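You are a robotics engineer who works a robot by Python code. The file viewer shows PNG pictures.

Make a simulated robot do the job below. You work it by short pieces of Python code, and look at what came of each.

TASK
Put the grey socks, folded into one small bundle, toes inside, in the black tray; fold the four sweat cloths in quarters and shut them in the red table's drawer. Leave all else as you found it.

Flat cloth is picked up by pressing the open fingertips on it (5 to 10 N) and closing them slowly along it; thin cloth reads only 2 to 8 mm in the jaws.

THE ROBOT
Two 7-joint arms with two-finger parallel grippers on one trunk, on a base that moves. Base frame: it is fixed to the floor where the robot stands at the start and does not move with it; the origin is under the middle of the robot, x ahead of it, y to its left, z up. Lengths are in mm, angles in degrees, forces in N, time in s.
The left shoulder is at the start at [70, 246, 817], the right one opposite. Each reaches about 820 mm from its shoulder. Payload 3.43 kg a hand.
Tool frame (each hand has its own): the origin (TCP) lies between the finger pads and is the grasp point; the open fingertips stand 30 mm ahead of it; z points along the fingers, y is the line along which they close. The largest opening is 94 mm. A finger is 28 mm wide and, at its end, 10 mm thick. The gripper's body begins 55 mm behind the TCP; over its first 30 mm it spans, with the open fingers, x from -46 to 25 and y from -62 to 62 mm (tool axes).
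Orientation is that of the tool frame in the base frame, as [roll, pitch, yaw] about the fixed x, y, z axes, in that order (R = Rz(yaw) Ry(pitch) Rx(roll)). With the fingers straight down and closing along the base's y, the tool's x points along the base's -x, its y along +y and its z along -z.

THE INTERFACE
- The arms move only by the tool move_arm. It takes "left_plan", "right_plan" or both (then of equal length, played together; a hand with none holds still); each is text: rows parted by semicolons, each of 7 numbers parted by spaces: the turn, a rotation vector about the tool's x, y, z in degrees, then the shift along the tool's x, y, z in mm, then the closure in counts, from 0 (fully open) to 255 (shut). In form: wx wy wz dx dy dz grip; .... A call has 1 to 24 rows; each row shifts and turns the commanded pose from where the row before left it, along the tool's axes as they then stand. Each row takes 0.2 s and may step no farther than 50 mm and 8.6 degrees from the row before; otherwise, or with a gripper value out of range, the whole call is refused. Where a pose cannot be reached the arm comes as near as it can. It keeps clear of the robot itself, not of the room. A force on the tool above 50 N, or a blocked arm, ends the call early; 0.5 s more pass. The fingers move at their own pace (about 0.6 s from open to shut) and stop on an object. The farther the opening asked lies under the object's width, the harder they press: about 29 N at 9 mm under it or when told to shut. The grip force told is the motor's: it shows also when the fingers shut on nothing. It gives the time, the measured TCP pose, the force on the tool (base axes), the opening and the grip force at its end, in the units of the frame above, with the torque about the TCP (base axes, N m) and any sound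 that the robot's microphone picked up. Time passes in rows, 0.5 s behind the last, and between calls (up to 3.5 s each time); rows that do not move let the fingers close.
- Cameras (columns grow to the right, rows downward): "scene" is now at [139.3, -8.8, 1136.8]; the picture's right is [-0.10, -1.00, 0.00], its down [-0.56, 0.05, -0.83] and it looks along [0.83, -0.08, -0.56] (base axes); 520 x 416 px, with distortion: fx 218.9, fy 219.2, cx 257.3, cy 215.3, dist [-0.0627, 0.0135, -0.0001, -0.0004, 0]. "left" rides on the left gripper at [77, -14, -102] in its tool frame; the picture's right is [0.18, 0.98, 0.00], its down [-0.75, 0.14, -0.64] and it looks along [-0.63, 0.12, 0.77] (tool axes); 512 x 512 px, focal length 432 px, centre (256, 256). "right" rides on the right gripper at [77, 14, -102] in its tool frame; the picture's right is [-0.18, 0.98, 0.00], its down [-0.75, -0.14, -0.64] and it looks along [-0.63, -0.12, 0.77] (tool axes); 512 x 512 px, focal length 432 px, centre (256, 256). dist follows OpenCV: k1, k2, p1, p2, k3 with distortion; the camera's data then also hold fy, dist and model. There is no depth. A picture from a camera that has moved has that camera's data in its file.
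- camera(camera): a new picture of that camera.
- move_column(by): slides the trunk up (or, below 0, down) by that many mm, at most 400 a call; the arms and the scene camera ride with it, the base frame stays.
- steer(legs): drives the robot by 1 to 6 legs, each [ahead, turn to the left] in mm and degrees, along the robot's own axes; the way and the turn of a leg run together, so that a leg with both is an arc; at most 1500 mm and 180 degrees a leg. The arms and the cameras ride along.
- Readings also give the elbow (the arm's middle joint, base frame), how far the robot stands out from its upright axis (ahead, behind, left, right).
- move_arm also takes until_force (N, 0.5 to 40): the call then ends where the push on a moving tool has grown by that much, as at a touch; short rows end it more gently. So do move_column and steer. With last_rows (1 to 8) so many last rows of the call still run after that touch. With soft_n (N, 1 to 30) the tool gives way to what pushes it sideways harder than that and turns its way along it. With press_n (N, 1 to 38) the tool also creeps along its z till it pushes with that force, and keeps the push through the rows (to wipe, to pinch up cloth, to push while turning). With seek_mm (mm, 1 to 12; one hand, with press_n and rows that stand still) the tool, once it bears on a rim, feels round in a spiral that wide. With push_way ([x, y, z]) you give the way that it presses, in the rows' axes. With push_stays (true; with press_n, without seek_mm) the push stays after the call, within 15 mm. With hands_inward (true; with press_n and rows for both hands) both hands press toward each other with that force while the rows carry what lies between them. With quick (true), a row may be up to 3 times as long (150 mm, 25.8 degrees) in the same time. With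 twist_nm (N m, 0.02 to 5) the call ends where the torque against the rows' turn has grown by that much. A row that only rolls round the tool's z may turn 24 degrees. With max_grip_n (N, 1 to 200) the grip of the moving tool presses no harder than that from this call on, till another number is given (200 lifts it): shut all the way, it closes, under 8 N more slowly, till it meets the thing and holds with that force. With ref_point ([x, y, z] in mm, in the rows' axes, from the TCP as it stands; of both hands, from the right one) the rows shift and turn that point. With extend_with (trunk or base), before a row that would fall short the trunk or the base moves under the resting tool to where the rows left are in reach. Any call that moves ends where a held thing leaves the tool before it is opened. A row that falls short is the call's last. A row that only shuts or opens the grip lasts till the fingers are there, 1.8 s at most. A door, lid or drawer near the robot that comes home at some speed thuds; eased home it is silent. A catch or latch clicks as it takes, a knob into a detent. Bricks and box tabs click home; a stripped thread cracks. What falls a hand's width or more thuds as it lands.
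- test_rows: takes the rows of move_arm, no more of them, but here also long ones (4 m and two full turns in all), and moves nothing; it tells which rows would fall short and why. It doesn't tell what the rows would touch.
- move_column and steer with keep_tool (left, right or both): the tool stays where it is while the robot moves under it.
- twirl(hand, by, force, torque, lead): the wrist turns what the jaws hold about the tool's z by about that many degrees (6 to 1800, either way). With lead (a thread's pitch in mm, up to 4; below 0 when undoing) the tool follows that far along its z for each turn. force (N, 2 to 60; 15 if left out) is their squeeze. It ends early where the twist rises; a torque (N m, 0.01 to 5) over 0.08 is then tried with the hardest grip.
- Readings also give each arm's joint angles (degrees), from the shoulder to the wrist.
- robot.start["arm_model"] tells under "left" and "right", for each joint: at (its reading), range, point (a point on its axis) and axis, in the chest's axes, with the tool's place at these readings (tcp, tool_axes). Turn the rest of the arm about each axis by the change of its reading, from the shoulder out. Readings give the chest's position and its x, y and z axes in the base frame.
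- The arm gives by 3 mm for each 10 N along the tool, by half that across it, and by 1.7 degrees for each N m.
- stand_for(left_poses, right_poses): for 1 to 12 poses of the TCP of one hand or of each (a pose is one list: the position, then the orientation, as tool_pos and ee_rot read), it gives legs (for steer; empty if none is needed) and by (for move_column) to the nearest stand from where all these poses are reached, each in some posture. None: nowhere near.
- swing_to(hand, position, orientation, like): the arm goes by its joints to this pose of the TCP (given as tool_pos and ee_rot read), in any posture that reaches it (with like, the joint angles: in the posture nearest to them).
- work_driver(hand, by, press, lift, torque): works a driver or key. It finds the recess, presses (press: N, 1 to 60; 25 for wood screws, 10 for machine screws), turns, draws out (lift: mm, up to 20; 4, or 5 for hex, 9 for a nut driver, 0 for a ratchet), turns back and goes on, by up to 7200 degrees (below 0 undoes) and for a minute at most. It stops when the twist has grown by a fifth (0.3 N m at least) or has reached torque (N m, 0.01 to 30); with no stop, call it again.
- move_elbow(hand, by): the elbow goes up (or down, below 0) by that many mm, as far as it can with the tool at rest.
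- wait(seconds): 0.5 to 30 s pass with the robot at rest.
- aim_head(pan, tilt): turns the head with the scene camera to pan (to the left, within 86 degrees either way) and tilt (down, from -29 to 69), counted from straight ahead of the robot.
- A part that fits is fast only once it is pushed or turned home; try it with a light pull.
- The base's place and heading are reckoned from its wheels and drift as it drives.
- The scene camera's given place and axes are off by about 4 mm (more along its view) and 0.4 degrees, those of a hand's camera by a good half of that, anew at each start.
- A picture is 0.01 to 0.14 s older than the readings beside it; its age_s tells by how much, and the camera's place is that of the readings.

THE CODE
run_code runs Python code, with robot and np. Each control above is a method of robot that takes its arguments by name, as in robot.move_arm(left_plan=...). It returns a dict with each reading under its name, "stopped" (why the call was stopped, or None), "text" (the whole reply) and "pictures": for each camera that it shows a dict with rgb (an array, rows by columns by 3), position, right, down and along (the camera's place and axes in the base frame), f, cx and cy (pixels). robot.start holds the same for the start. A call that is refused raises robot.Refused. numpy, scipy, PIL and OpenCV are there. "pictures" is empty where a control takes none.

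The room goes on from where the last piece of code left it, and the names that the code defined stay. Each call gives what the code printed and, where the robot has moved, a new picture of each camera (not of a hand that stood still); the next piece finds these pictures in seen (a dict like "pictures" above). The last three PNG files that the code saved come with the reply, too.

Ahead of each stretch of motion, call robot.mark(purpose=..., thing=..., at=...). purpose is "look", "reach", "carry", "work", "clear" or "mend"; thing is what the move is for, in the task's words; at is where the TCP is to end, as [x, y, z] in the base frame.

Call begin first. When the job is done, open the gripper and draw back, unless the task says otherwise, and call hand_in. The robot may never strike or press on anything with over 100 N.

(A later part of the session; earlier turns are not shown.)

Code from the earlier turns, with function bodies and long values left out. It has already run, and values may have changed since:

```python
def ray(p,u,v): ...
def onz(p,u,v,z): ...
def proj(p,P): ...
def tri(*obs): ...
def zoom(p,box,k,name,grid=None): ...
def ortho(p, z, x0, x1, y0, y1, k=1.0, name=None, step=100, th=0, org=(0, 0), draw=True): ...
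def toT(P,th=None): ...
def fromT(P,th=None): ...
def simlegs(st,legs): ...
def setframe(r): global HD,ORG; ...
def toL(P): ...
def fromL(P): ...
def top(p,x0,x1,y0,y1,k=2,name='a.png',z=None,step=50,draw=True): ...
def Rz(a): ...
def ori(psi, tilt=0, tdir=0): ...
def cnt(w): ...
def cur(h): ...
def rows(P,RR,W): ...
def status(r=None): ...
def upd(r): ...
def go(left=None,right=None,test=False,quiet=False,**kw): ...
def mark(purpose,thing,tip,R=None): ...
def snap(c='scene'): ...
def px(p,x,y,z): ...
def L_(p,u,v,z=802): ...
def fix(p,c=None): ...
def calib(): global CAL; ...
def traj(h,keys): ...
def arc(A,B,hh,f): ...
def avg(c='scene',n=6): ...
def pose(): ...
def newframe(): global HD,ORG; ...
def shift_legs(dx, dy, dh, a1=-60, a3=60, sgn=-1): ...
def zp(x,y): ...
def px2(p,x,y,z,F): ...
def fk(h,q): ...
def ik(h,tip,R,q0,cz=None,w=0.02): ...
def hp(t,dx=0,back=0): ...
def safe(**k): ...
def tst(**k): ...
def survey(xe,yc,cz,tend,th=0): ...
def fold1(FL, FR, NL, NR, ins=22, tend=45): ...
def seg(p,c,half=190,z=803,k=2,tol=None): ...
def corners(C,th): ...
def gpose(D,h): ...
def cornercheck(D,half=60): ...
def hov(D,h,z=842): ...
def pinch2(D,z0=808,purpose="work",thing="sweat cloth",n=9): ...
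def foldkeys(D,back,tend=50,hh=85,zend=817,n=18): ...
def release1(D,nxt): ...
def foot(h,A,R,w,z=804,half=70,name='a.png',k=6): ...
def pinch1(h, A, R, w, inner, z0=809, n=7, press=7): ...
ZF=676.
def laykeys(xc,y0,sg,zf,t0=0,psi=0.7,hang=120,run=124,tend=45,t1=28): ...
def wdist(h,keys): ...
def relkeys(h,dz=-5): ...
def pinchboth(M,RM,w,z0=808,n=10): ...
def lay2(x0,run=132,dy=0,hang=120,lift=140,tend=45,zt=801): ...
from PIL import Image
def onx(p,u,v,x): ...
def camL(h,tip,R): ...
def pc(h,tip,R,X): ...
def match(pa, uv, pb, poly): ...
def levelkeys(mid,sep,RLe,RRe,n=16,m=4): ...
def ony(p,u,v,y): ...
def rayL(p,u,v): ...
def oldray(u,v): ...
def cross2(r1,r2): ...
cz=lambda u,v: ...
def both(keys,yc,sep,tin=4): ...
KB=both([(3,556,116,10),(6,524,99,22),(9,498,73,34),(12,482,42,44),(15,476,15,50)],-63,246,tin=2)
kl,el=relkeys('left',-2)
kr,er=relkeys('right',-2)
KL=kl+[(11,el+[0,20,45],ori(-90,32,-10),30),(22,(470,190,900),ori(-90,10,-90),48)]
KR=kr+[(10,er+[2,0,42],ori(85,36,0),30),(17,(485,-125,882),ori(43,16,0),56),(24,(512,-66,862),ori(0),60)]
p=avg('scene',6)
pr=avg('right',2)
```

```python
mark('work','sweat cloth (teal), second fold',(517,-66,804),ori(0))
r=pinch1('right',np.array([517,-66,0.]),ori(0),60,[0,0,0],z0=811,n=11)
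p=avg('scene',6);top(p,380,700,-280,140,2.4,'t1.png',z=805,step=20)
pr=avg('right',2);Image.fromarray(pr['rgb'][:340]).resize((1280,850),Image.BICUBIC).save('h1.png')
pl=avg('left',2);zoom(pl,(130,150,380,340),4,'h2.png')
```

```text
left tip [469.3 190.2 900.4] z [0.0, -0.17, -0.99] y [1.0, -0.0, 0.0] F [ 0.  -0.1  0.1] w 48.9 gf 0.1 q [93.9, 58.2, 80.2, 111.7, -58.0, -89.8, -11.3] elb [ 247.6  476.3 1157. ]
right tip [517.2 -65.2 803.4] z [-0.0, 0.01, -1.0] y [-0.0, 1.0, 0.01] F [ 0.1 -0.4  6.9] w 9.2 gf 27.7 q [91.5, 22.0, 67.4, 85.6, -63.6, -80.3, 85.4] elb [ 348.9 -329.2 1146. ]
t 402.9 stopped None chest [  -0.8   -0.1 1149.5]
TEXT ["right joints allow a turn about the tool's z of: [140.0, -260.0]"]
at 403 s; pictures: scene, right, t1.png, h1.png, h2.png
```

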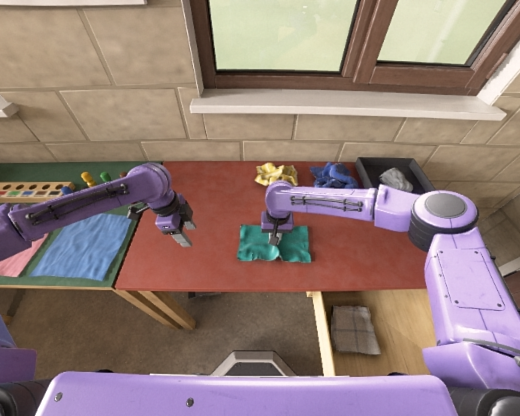

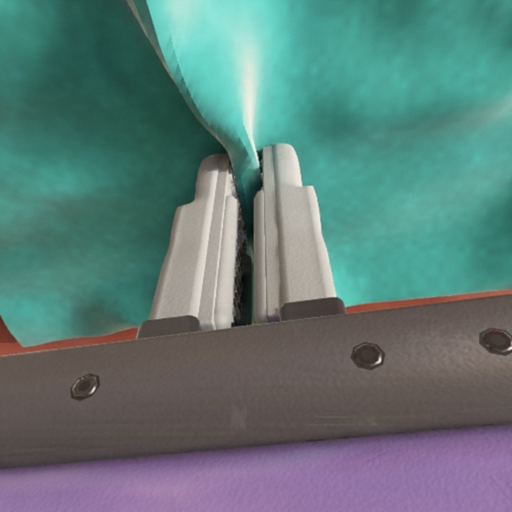

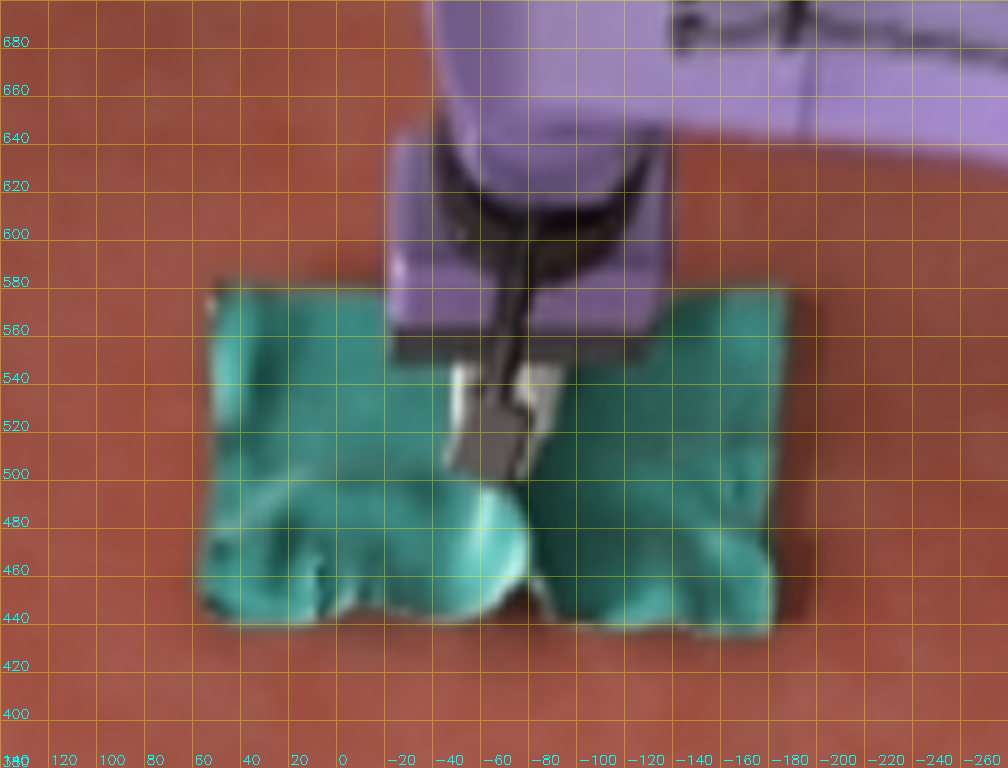

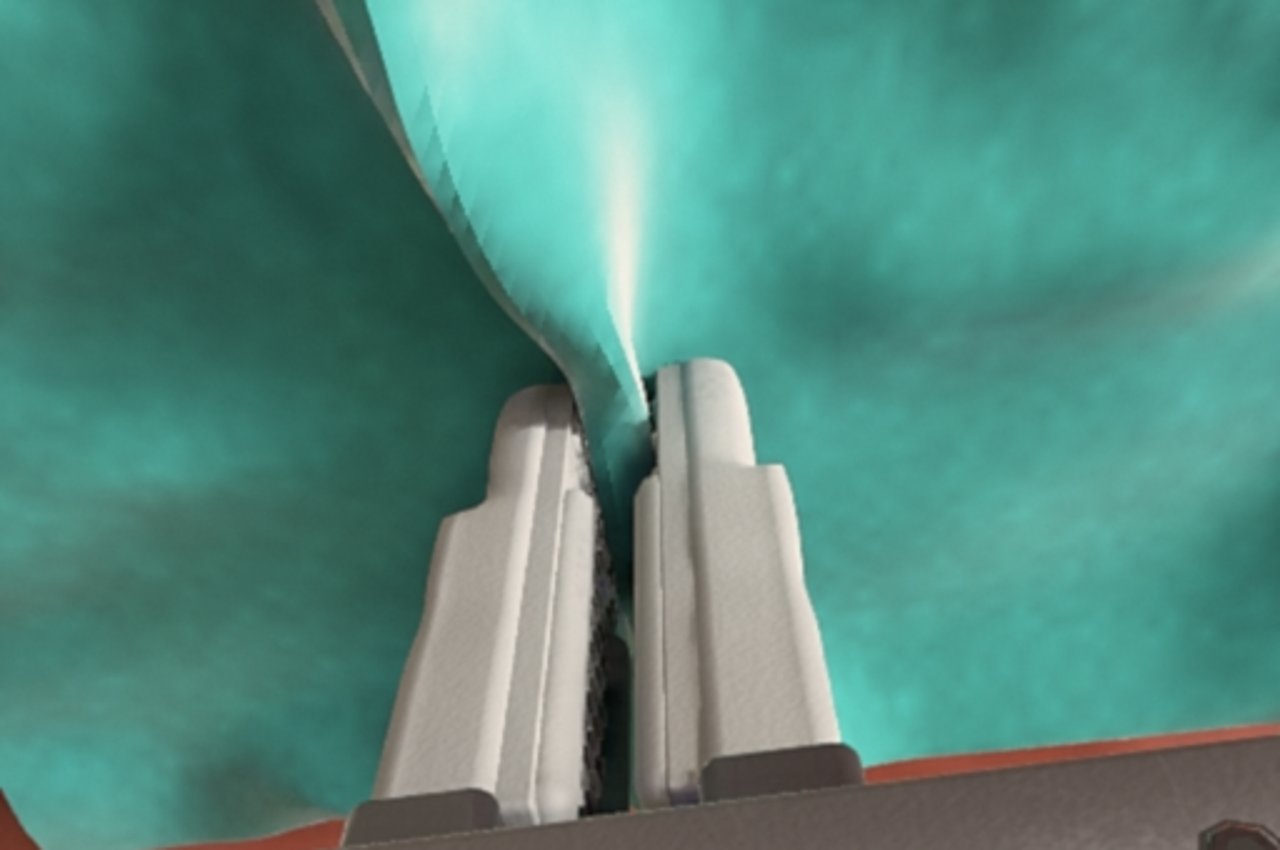

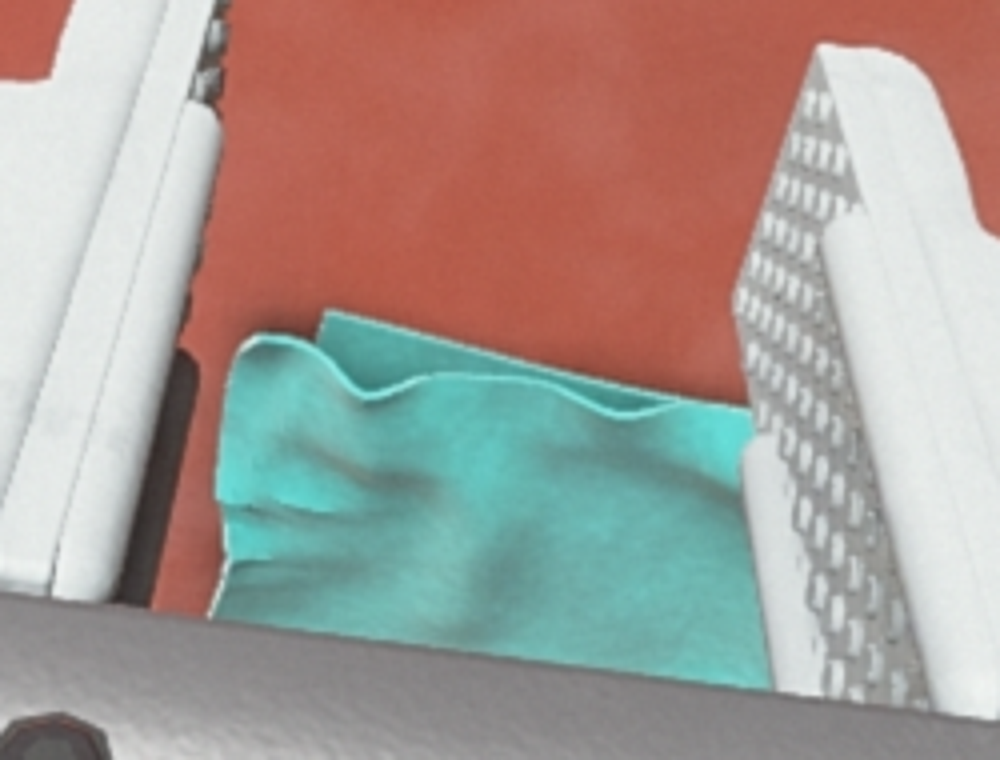

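```python
p0,R0=cur('right')
mark('work','sweat cloth (teal), second fold',p0+[0,0,45],R0)
r=go(right=[(5,p0+[0,0,45],R0,0)])
p=avg('scene',6);top(p,380,700,-280,140,2.4,'t1.png',z=805,step=20)
pr=avg('right',2);Image.fromarray(pr['rgb'][:340]).resize((1280,850),Image.BICUBIC).save('h1.png')
pl=avg('left',2);zoom(pl,(130,150,380,340),4,'h2.png')
```

```text
left tip [470.  190.  900.1] z [0.0, -0.17, -0.99] y [1.0, -0.0, 0.0] F [0.2 0.2 0.1] w 48.9 gf 0.2 q [94.1, 58.2, 80.3, 111.7, -57.8, -90.0, -11.2] elb [ 247.6  476.3 1156. ]
right tip [517.2 -65.1 845.1] z [-0.0, 0.01, -1.0] y [-0.0, 1.0, 0.01] F [ 0.3 -0.6 -1. ] w 8.1 gf 25.1 q [96.7, 23.3, 68.3, 88.5, -58.4, -84.2, 87.0] elb [ 346.1 -335.9 1169. ]
t 404.5 stopped None chest [   0.1   -0.2 1148. ]
TEXT ["right joints allow a turn about the tool's z of: [140.0, -270.0]"]
at 405 s; pictures: scene, right, t1.png, h1.png, h2.png
```

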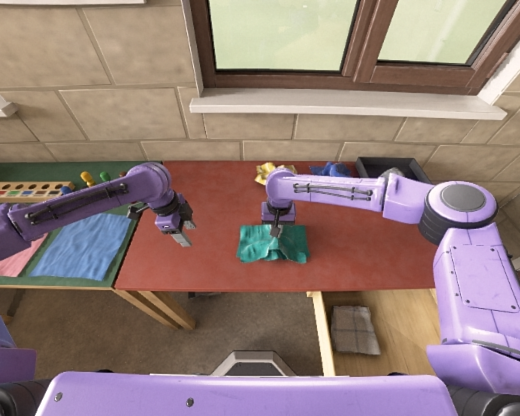

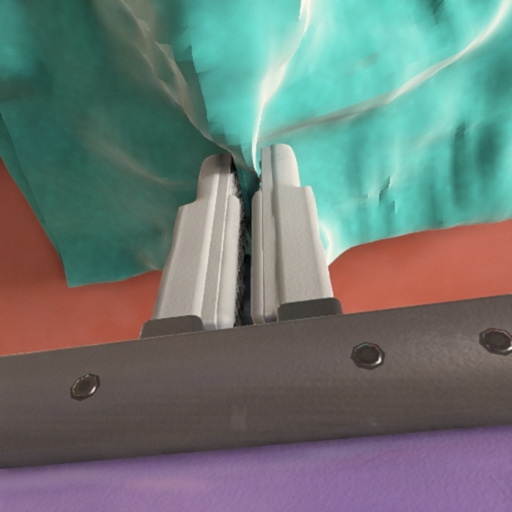

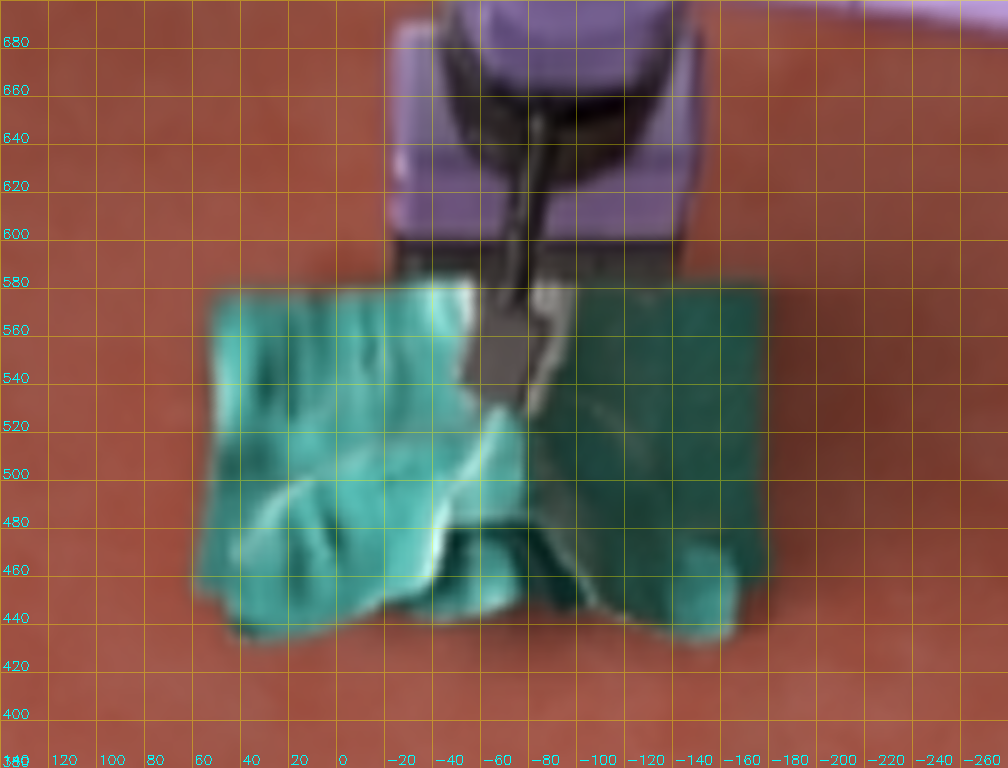

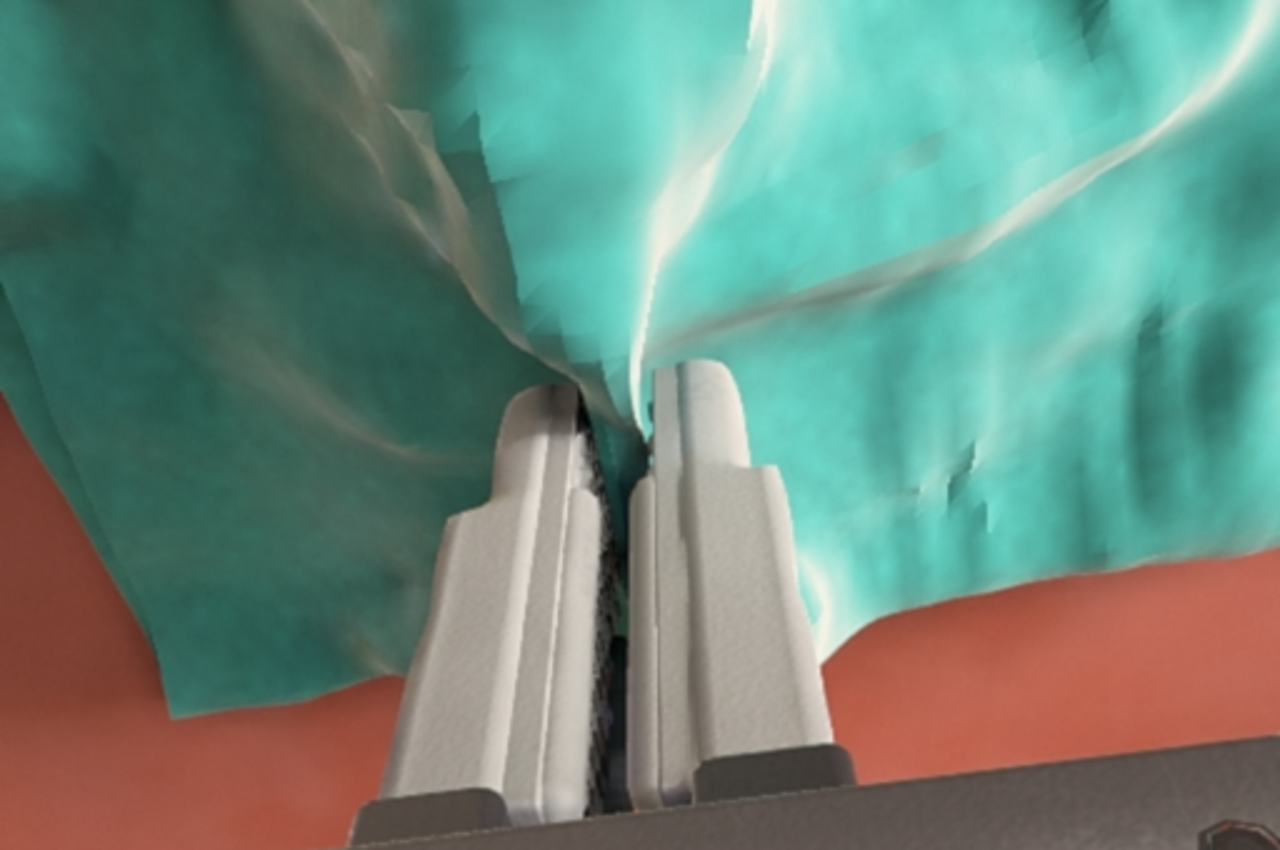

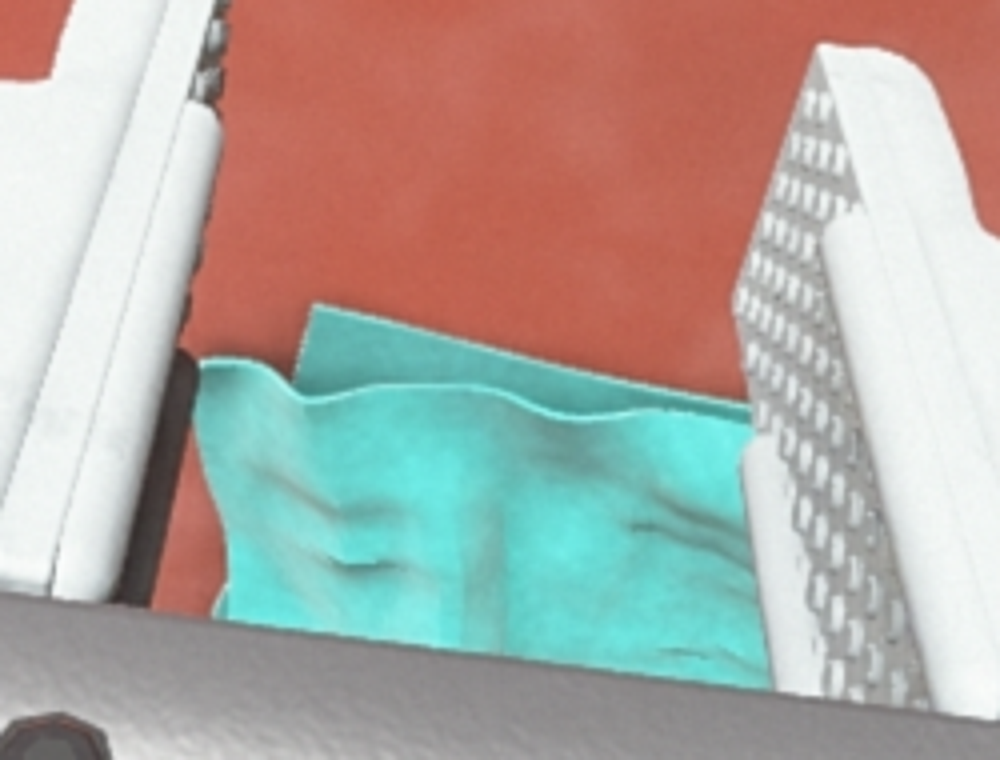

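```python
mark('mend','sweat cloth (teal), second fold',(517,-65,804),ori(0))
r=go(quiet=True,right=[(5,(517,-65,807),ori(0),0),(6,(517,-65,809),None,0),(10,(515,-65,815),None,66)])
p=avg('scene',4);top(p,380,700,-280,140,2.4,'t1.png',z=805,step=20)
pr=avg('right',2);Image.fromarray(pr['rgb'][:340]).resize((1280,850),Image.BICUBIC).save('h1.png')
```

```text
at 407 s; pictures: scene, right, t1.png, h1.png
```

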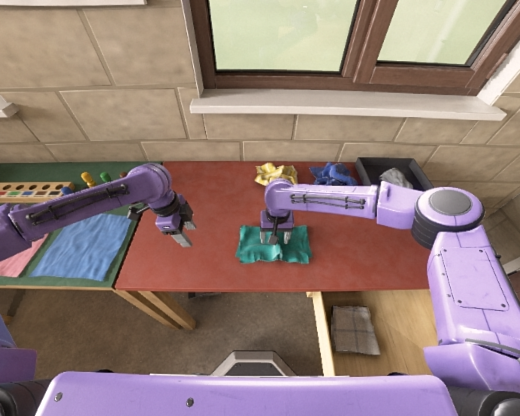

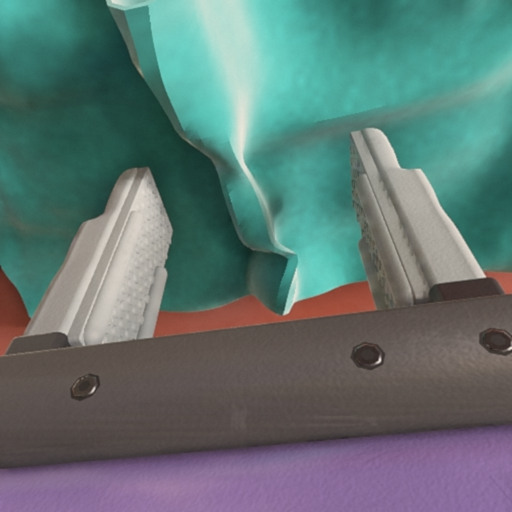

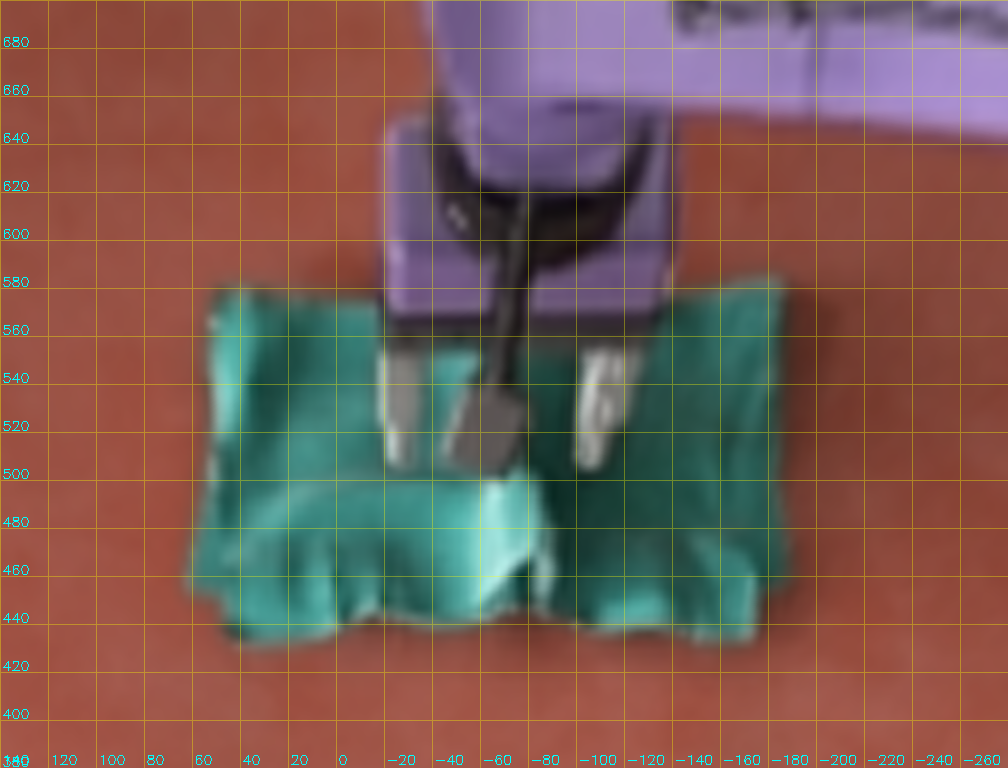

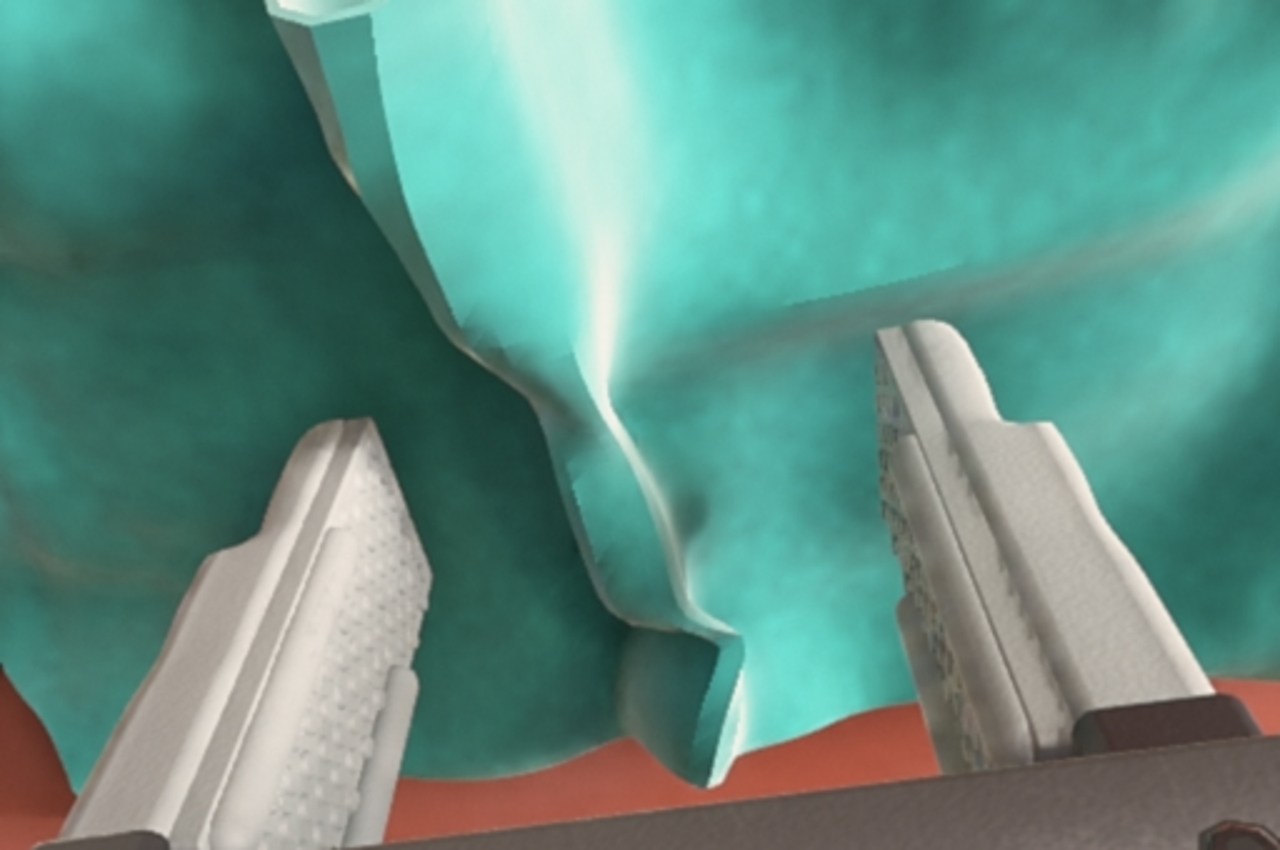

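```python
go(quiet=True,right=[(2,(515,-60,810),ori(0),66)])
p_,_=cur('right')
r=go(press_n=7,right=[(3,p_,None,66),(15,None,None,0),(18,None,None,0)])
p=avg('scene',4);top(p,380,700,-280,140,2.4,'t1.png',z=805,step=20)
pr=avg('right',2);Image.fromarray(pr['rgb'][:340]).resize((1280,850),Image.BICUBIC).save('h1.png')
```

```text
left tip [469.3 190.  900.4] z [0.0, -0.17, -0.99] y [1.0, -0.0, 0.0] F [0.4 0.3 0.2] w 48.9 gf 0.0 q [93.8, 58.1, 80.2, 111.7, -58.2, -89.7, -11.4] elb [ 247.6  476.3 1157. ]
right tip [515.4 -59.5 803.3] z [0.0, -0.0, -1.0] y [0.0, 1.0, 0.0] F [-0.6 -0.9  6.8] w 7.0 gf 22.3 q [92.6, 20.5, 65.9, 85.3, -63.0, -79.3, 86.1] elb [ 350.7 -322.8 1151. ]
t 418.5 stopped None chest [  -0.8   -0.3 1150.4]
TEXT ["right joints allow a turn about the tool's z of: [140.0, -260.0]"]
at 419 s; pictures: scene, right, t1.png, h1.png
```

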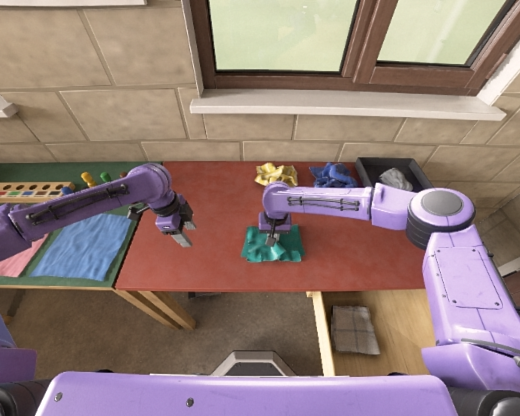

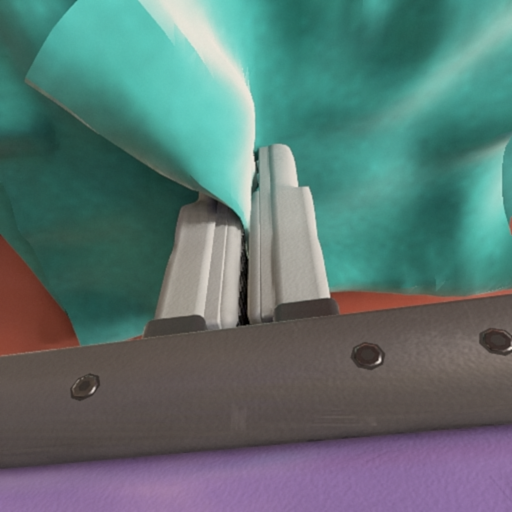

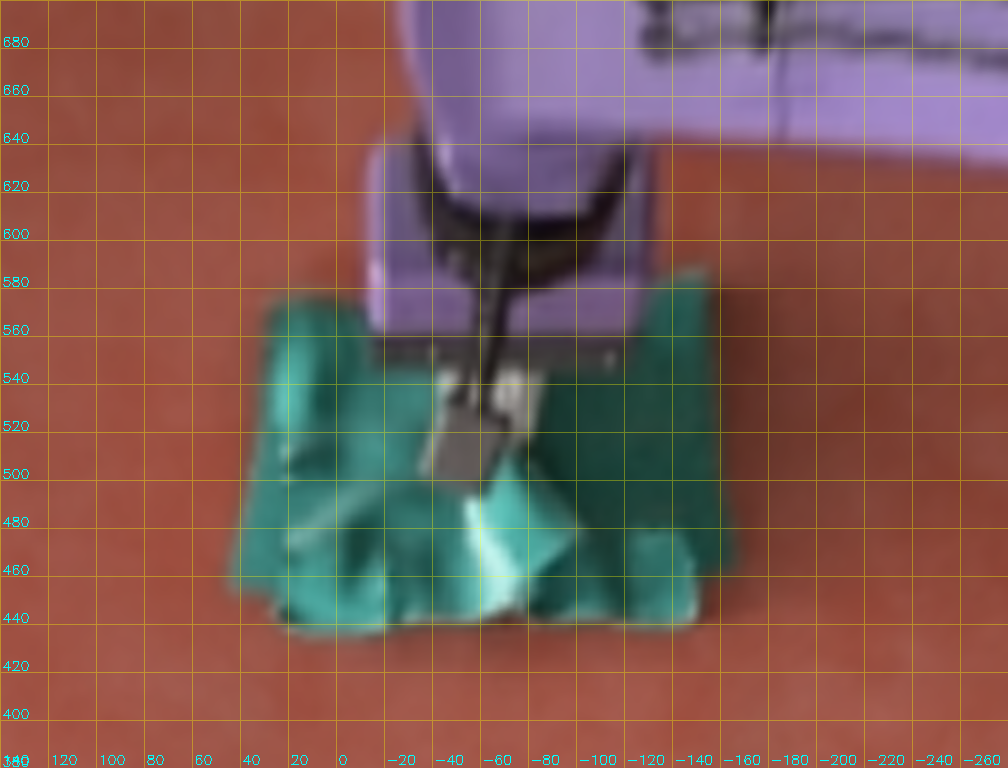

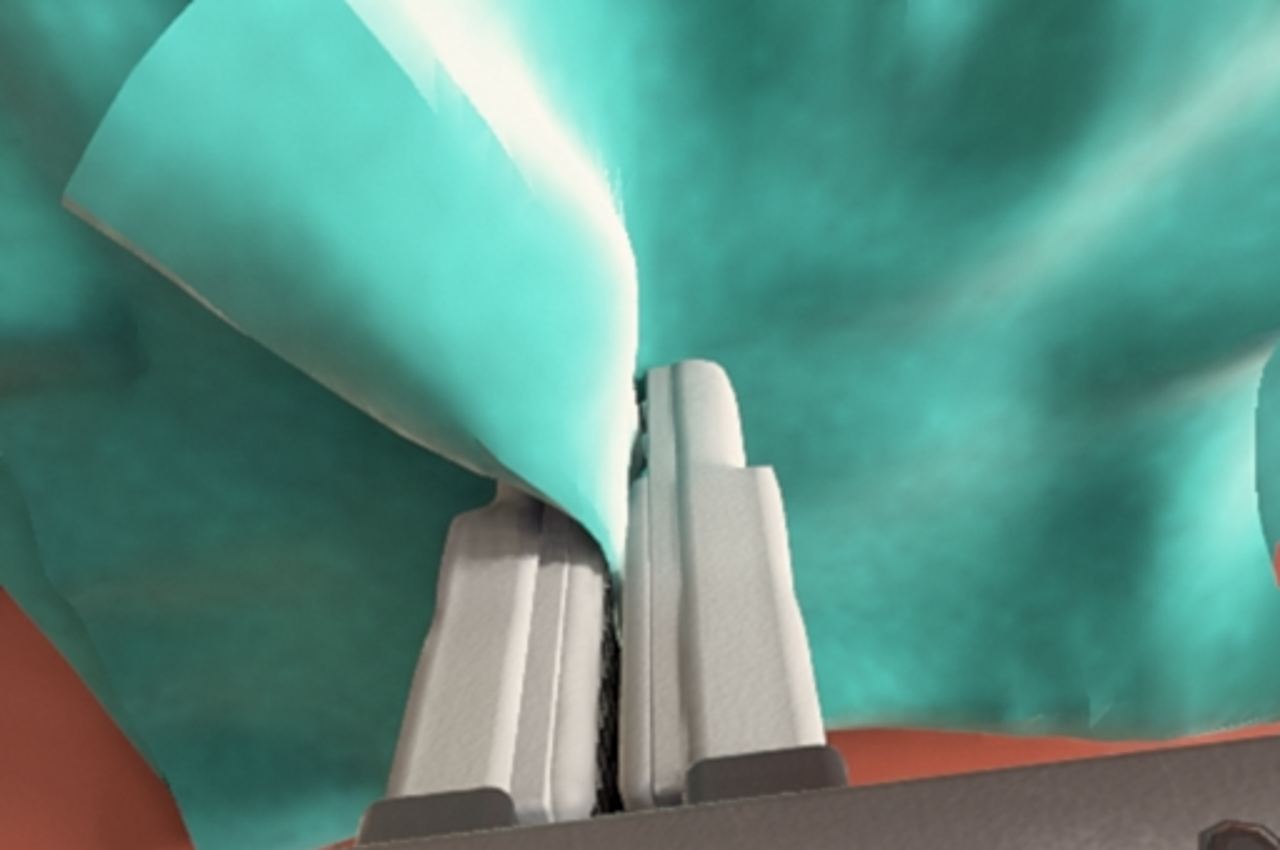

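```python
p0,R0=cur('right')
mark('work','sweat cloth (teal), second fold',p0+[0,0,50],R0)
r=go(right=[(6,p0+[0,0,50],R0,0)])
p=avg('scene',6);top(p,380,700,-280,140,2.4,'t1.png',z=805,step=20)
pr=avg('right',2);Image.fromarray(pr['rgb'][:340]).resize((1280,850),Image.BICUBIC).save('h1.png')
```

```text
left tip [469.8 190.1 900. ] z [0.0, -0.17, -0.99] y [1.0, -0.0, 0.0] F [0.6 0.7 0.3] w 48.9 gf 0.0 q [93.7, 58.1, 80.2, 111.7, -58.3, -89.6, -11.4] elb [ 247.6  476.3 1158. ]
right tip [515.3 -59.9 850.1] z [0.0, 0.0, -1.0] y [0.0, 1.0, 0.0] F [ 0.5 -0.3 -0.8] w 6.8 gf 22.0 q [97.5, 22.2, 67.7, 88.4, -57.9, -84.0, 87.9] elb [ 347.1 -330.6 1176. ]
t 420.2 stopped None chest [   0.    -0.2 1151. ]
TEXT ["right joints allow a turn about the tool's z of: [130.0, -270.0]"]
at 420 s; pictures: scene, right, t1.png, h1.png
```

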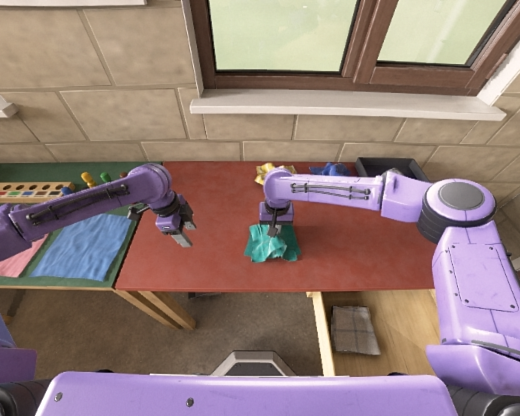

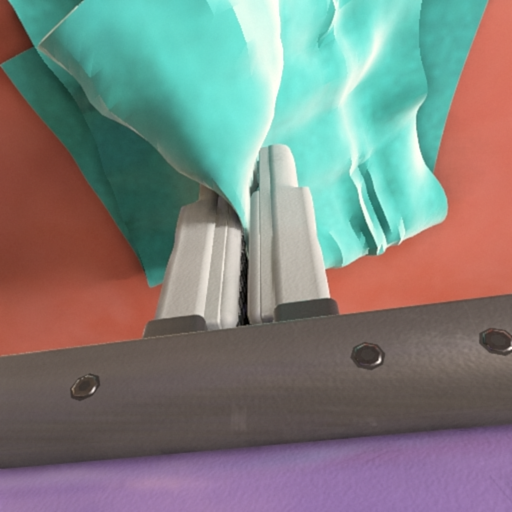

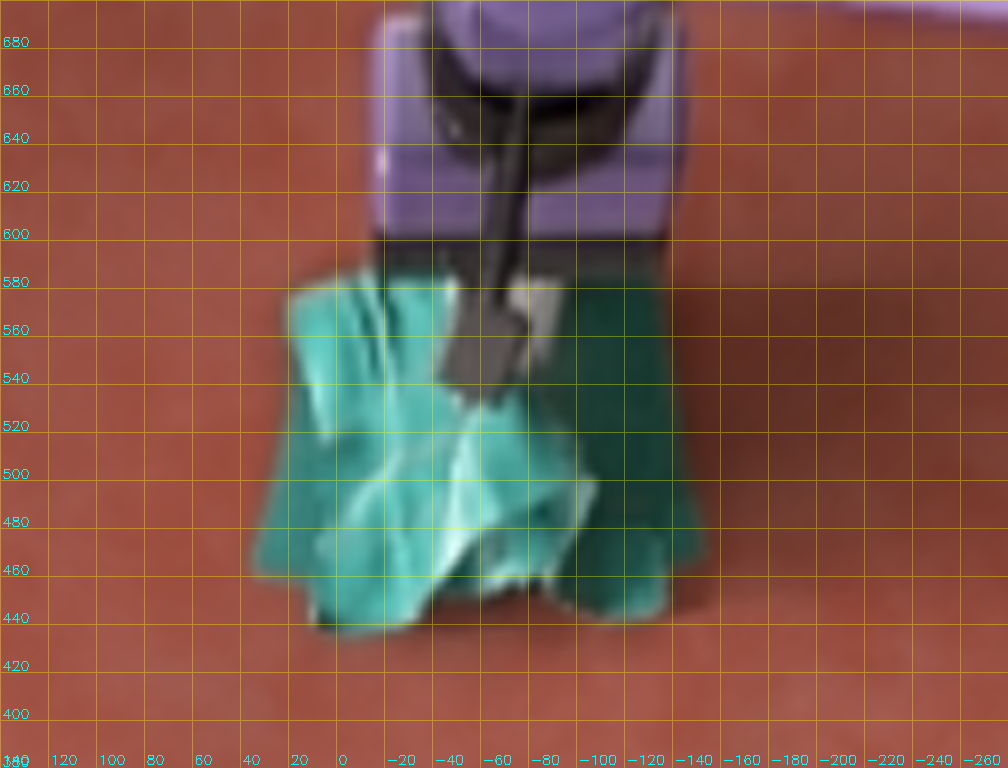

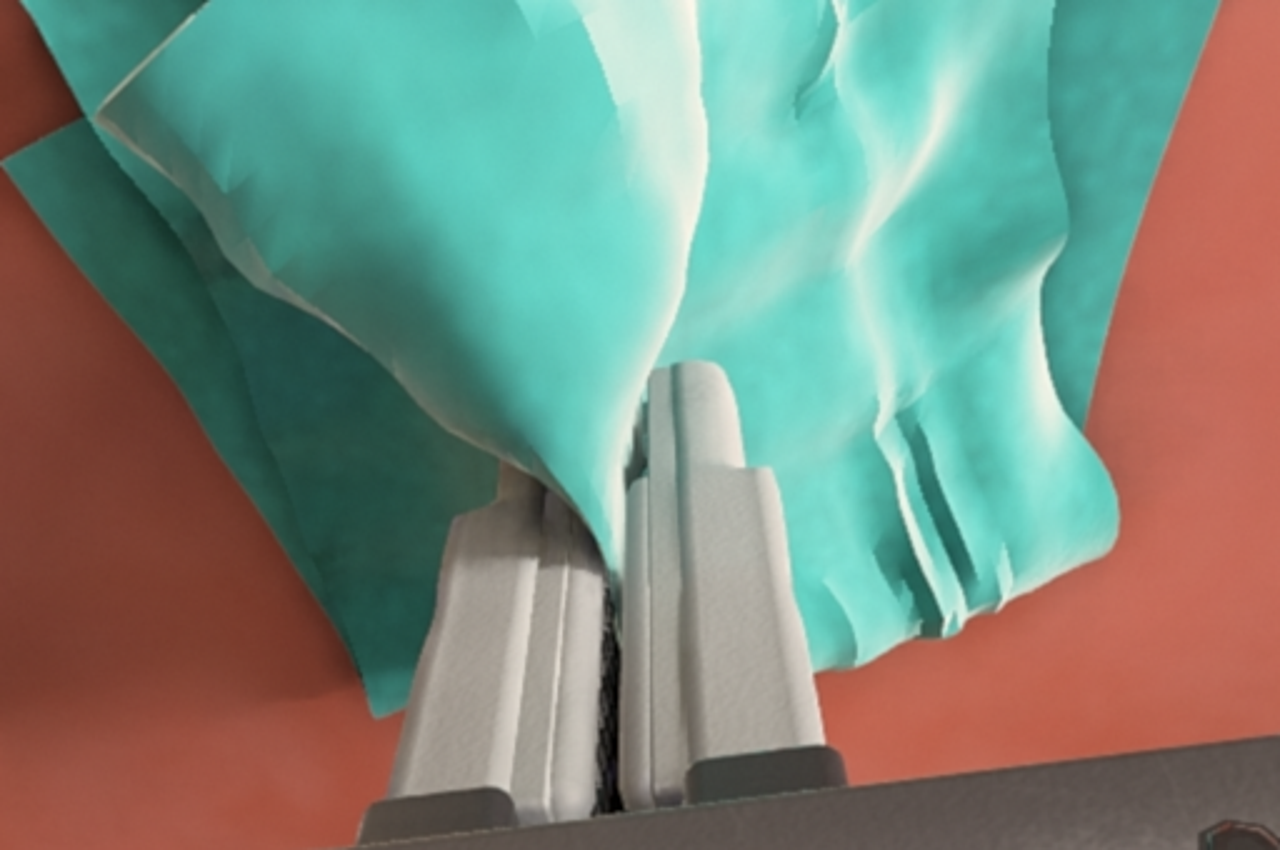

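```python
mark('work','sweat cloth (teal), second fold',(505,-68,935),R0)
r=go(right=[(9,(505,-68,935),R0,0)])
p=avg('scene',6);zoom(p,(225,185,325,275),10,'z1.png')
pl=avg('left',2);zoom(pl,(130,100,380,340),4,'h2.png')
```

```text
left tip [470.  190.  900.1] z [0.0, -0.17, -0.99] y [1.0, -0.0, 0.0] F [0.6 0.9 0.4] w 48.9 gf 0.0 q [93.8, 58.1, 80.2, 111.7, -58.2, -89.6, -11.4] elb [ 247.6  476.3 1157. ]
right tip [505.4 -68.3 935.3] z [-0.0, 0.0, -1.0] y [0.0, 1.0, 0.0] F [ 0.4 -0.  -1.2] w 6.8 gf 22.2 q [107.1, 26.1, 70.3, 93.8, -47.6, -92.5, 91.1] elb [ 333.3 -348.6 1221. ]
t 422.6 stopped None chest [   0.2   -0.4 1150.6]
TEXT ["right joints allow a turn about the tool's z of: [130.0, -300.0]"]
at 423 s; pictures: scene, right, z1.png, h2.png
```

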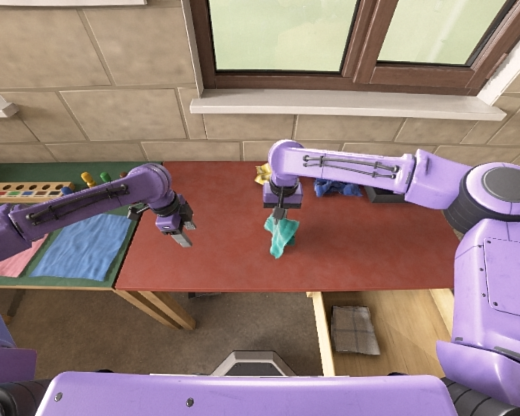

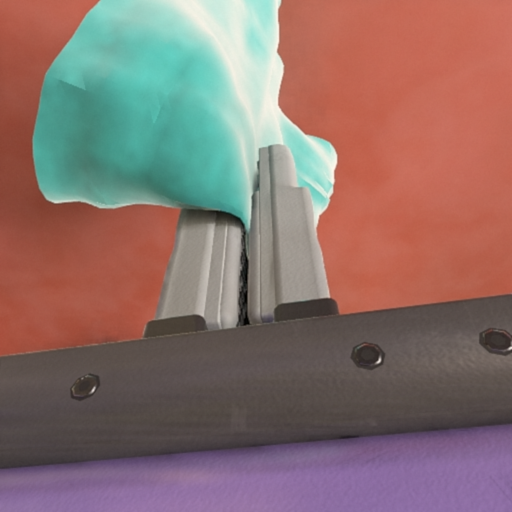

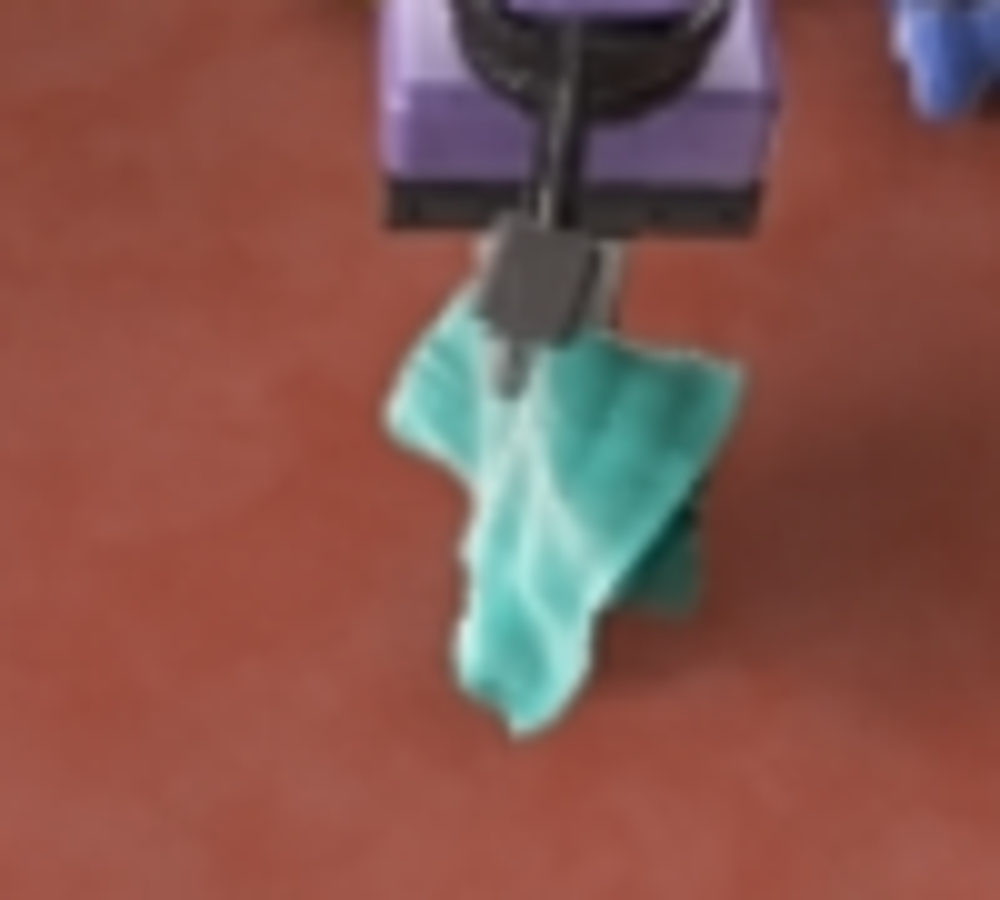

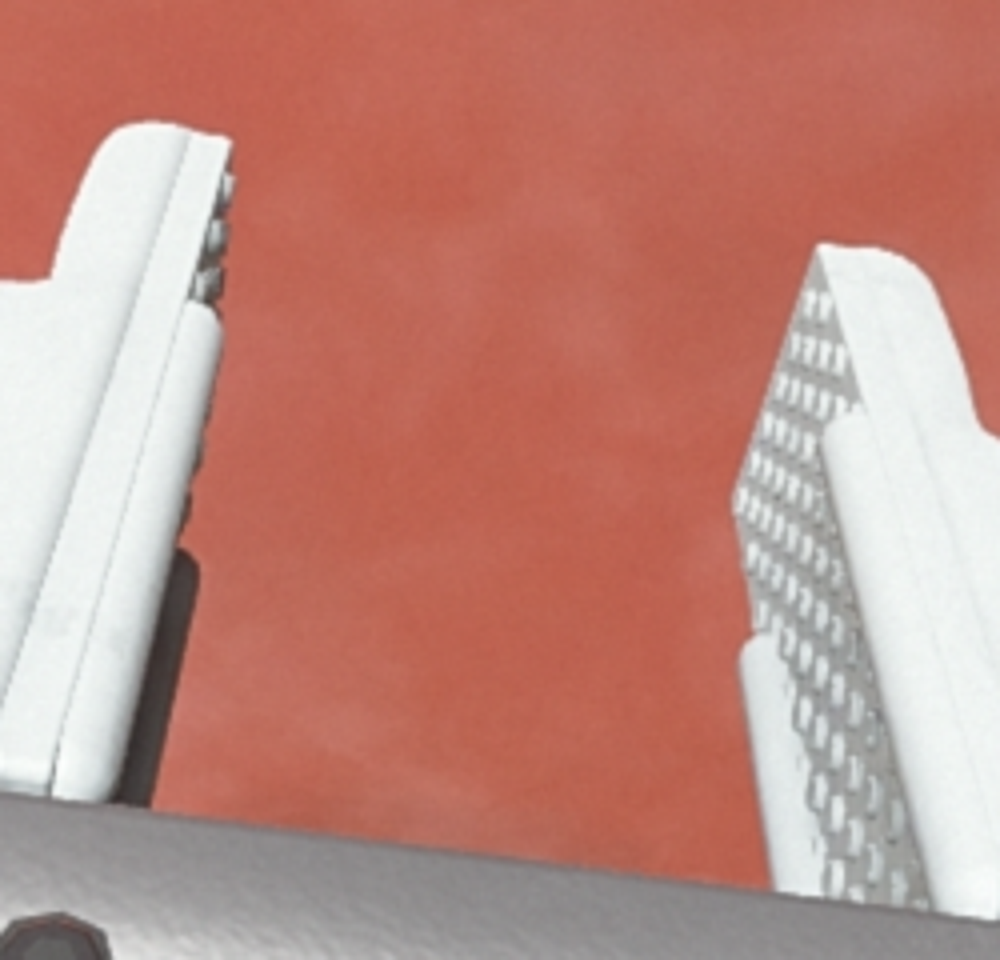

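```python
def lk(P0,hd,zf,psi,t0=0,hang=108,run=114,t1=24,tend=55,zend=17):
    # lay along heading hd from touch-down point P0
    u=np.array([np.cos(np.radians(hd)),np.sin(np.radians(hd)),0]);P0=np.array([P0[0],P0[1],zf],float);td=hd+180;Z=np.array([0,0,1.])
    f=lambda a:ori(psi,t1+(tend-t1)*a,td)
    return [(t0,P0+Z*(hang+22),f(0),0),(t0+2,P0+14*u+Z*hang,f(.03),0),(t0+5,P0+.45*run*u+Z*.66*hang,f(.35),0),(t0+8,P0+.78*run*u+Z*.34*hang,f(.7),0),(t0+11,P0+run*u+Z*zend,f(1),0)]
for tend in (55,45):
  for t1 in (20,8):
    LK=lk((232,-618),90,ZF,180.7,t0=32,tend=tend,t1=t1)
    K=[(10,(420,-300,945),ori(70,3,-90),0),(24,(250,-600,935),ori(175,t1*.8,-90),0)]+LK
    P,RR,W=traj('right',K);a,mx=rows(P,RR,W)
    rs=a.split(';');print(len(rs),mx)
    # long rows allowed in the test: send only the key poses
    idx=[0,5,10,17,24,32,34,37,40,43]
    a2,_=rows(P[idx],RR[idx],np.array(W)[idx]);print(tend,t1,robot.test_rows(right_plan=a2)['text'])
```

```text
43 [np.float64(30.571024086481657), np.float64(7.540297016339733)]
55 20 every row is in reach
43 [np.float64(30.973825720690463), np.float64(7.502764009506182)]
55 8 every row is in reach
43 [np.float64(30.571024086481657), np.float64(7.540297016339733)]
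45 20 every row is in reach
43 [np.float64(30.973825720690463), np.float64(7.502764009506182)]
45 8 every row is in reach
at 424 s; pictures: scene
```

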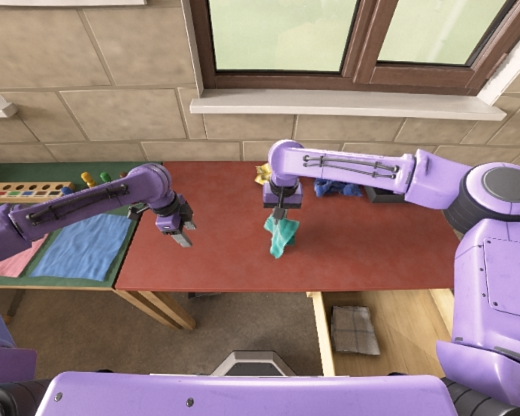

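```python
mark('carry','sweat cloth (teal)',(480,-235,862),ori(0,25,90))
r=safe(right=[(3,(502,-85,912),ori(0,4,90),0),(7,(495,-140,896),ori(0,12,90),0),(13,(480,-235,862),ori(0,25,90),0)])
p=avg('scene',6);zoom(p,(265,195,385,285),8,'z1.png')
```

```text
left tip [470. 190. 900.] z [0.0, -0.17, -0.99] y [1.0, -0.0, 0.0] F [ 1.   0.8 -0.5] w 48.9 gf 0.0 q [93.8, 58.1, 80.2, 111.7, -58.2, -89.7, -11.4] elb [ 247.6  476.3 1157. ]
right tip [ 480.3 -235.2  861.1] z [-0.0, 0.42, -0.91] y [-0.0, 0.91, 0.42] F [ 0.3  0.9 -0.6] w 6.8 gf 22.1 q [92.8, 67.4, 72.3, 105.1, -50.6, -72.0, 49.2] elb [ 207.5 -502.5 1148. ]
t 426.7 stopped None chest [   0.1   -0.2 1150.4]
TEXT ["right joints allow a turn about the tool's z of: [200.0, -230.0]"]
at 427 s; pictures: scene, right, z1.png
```

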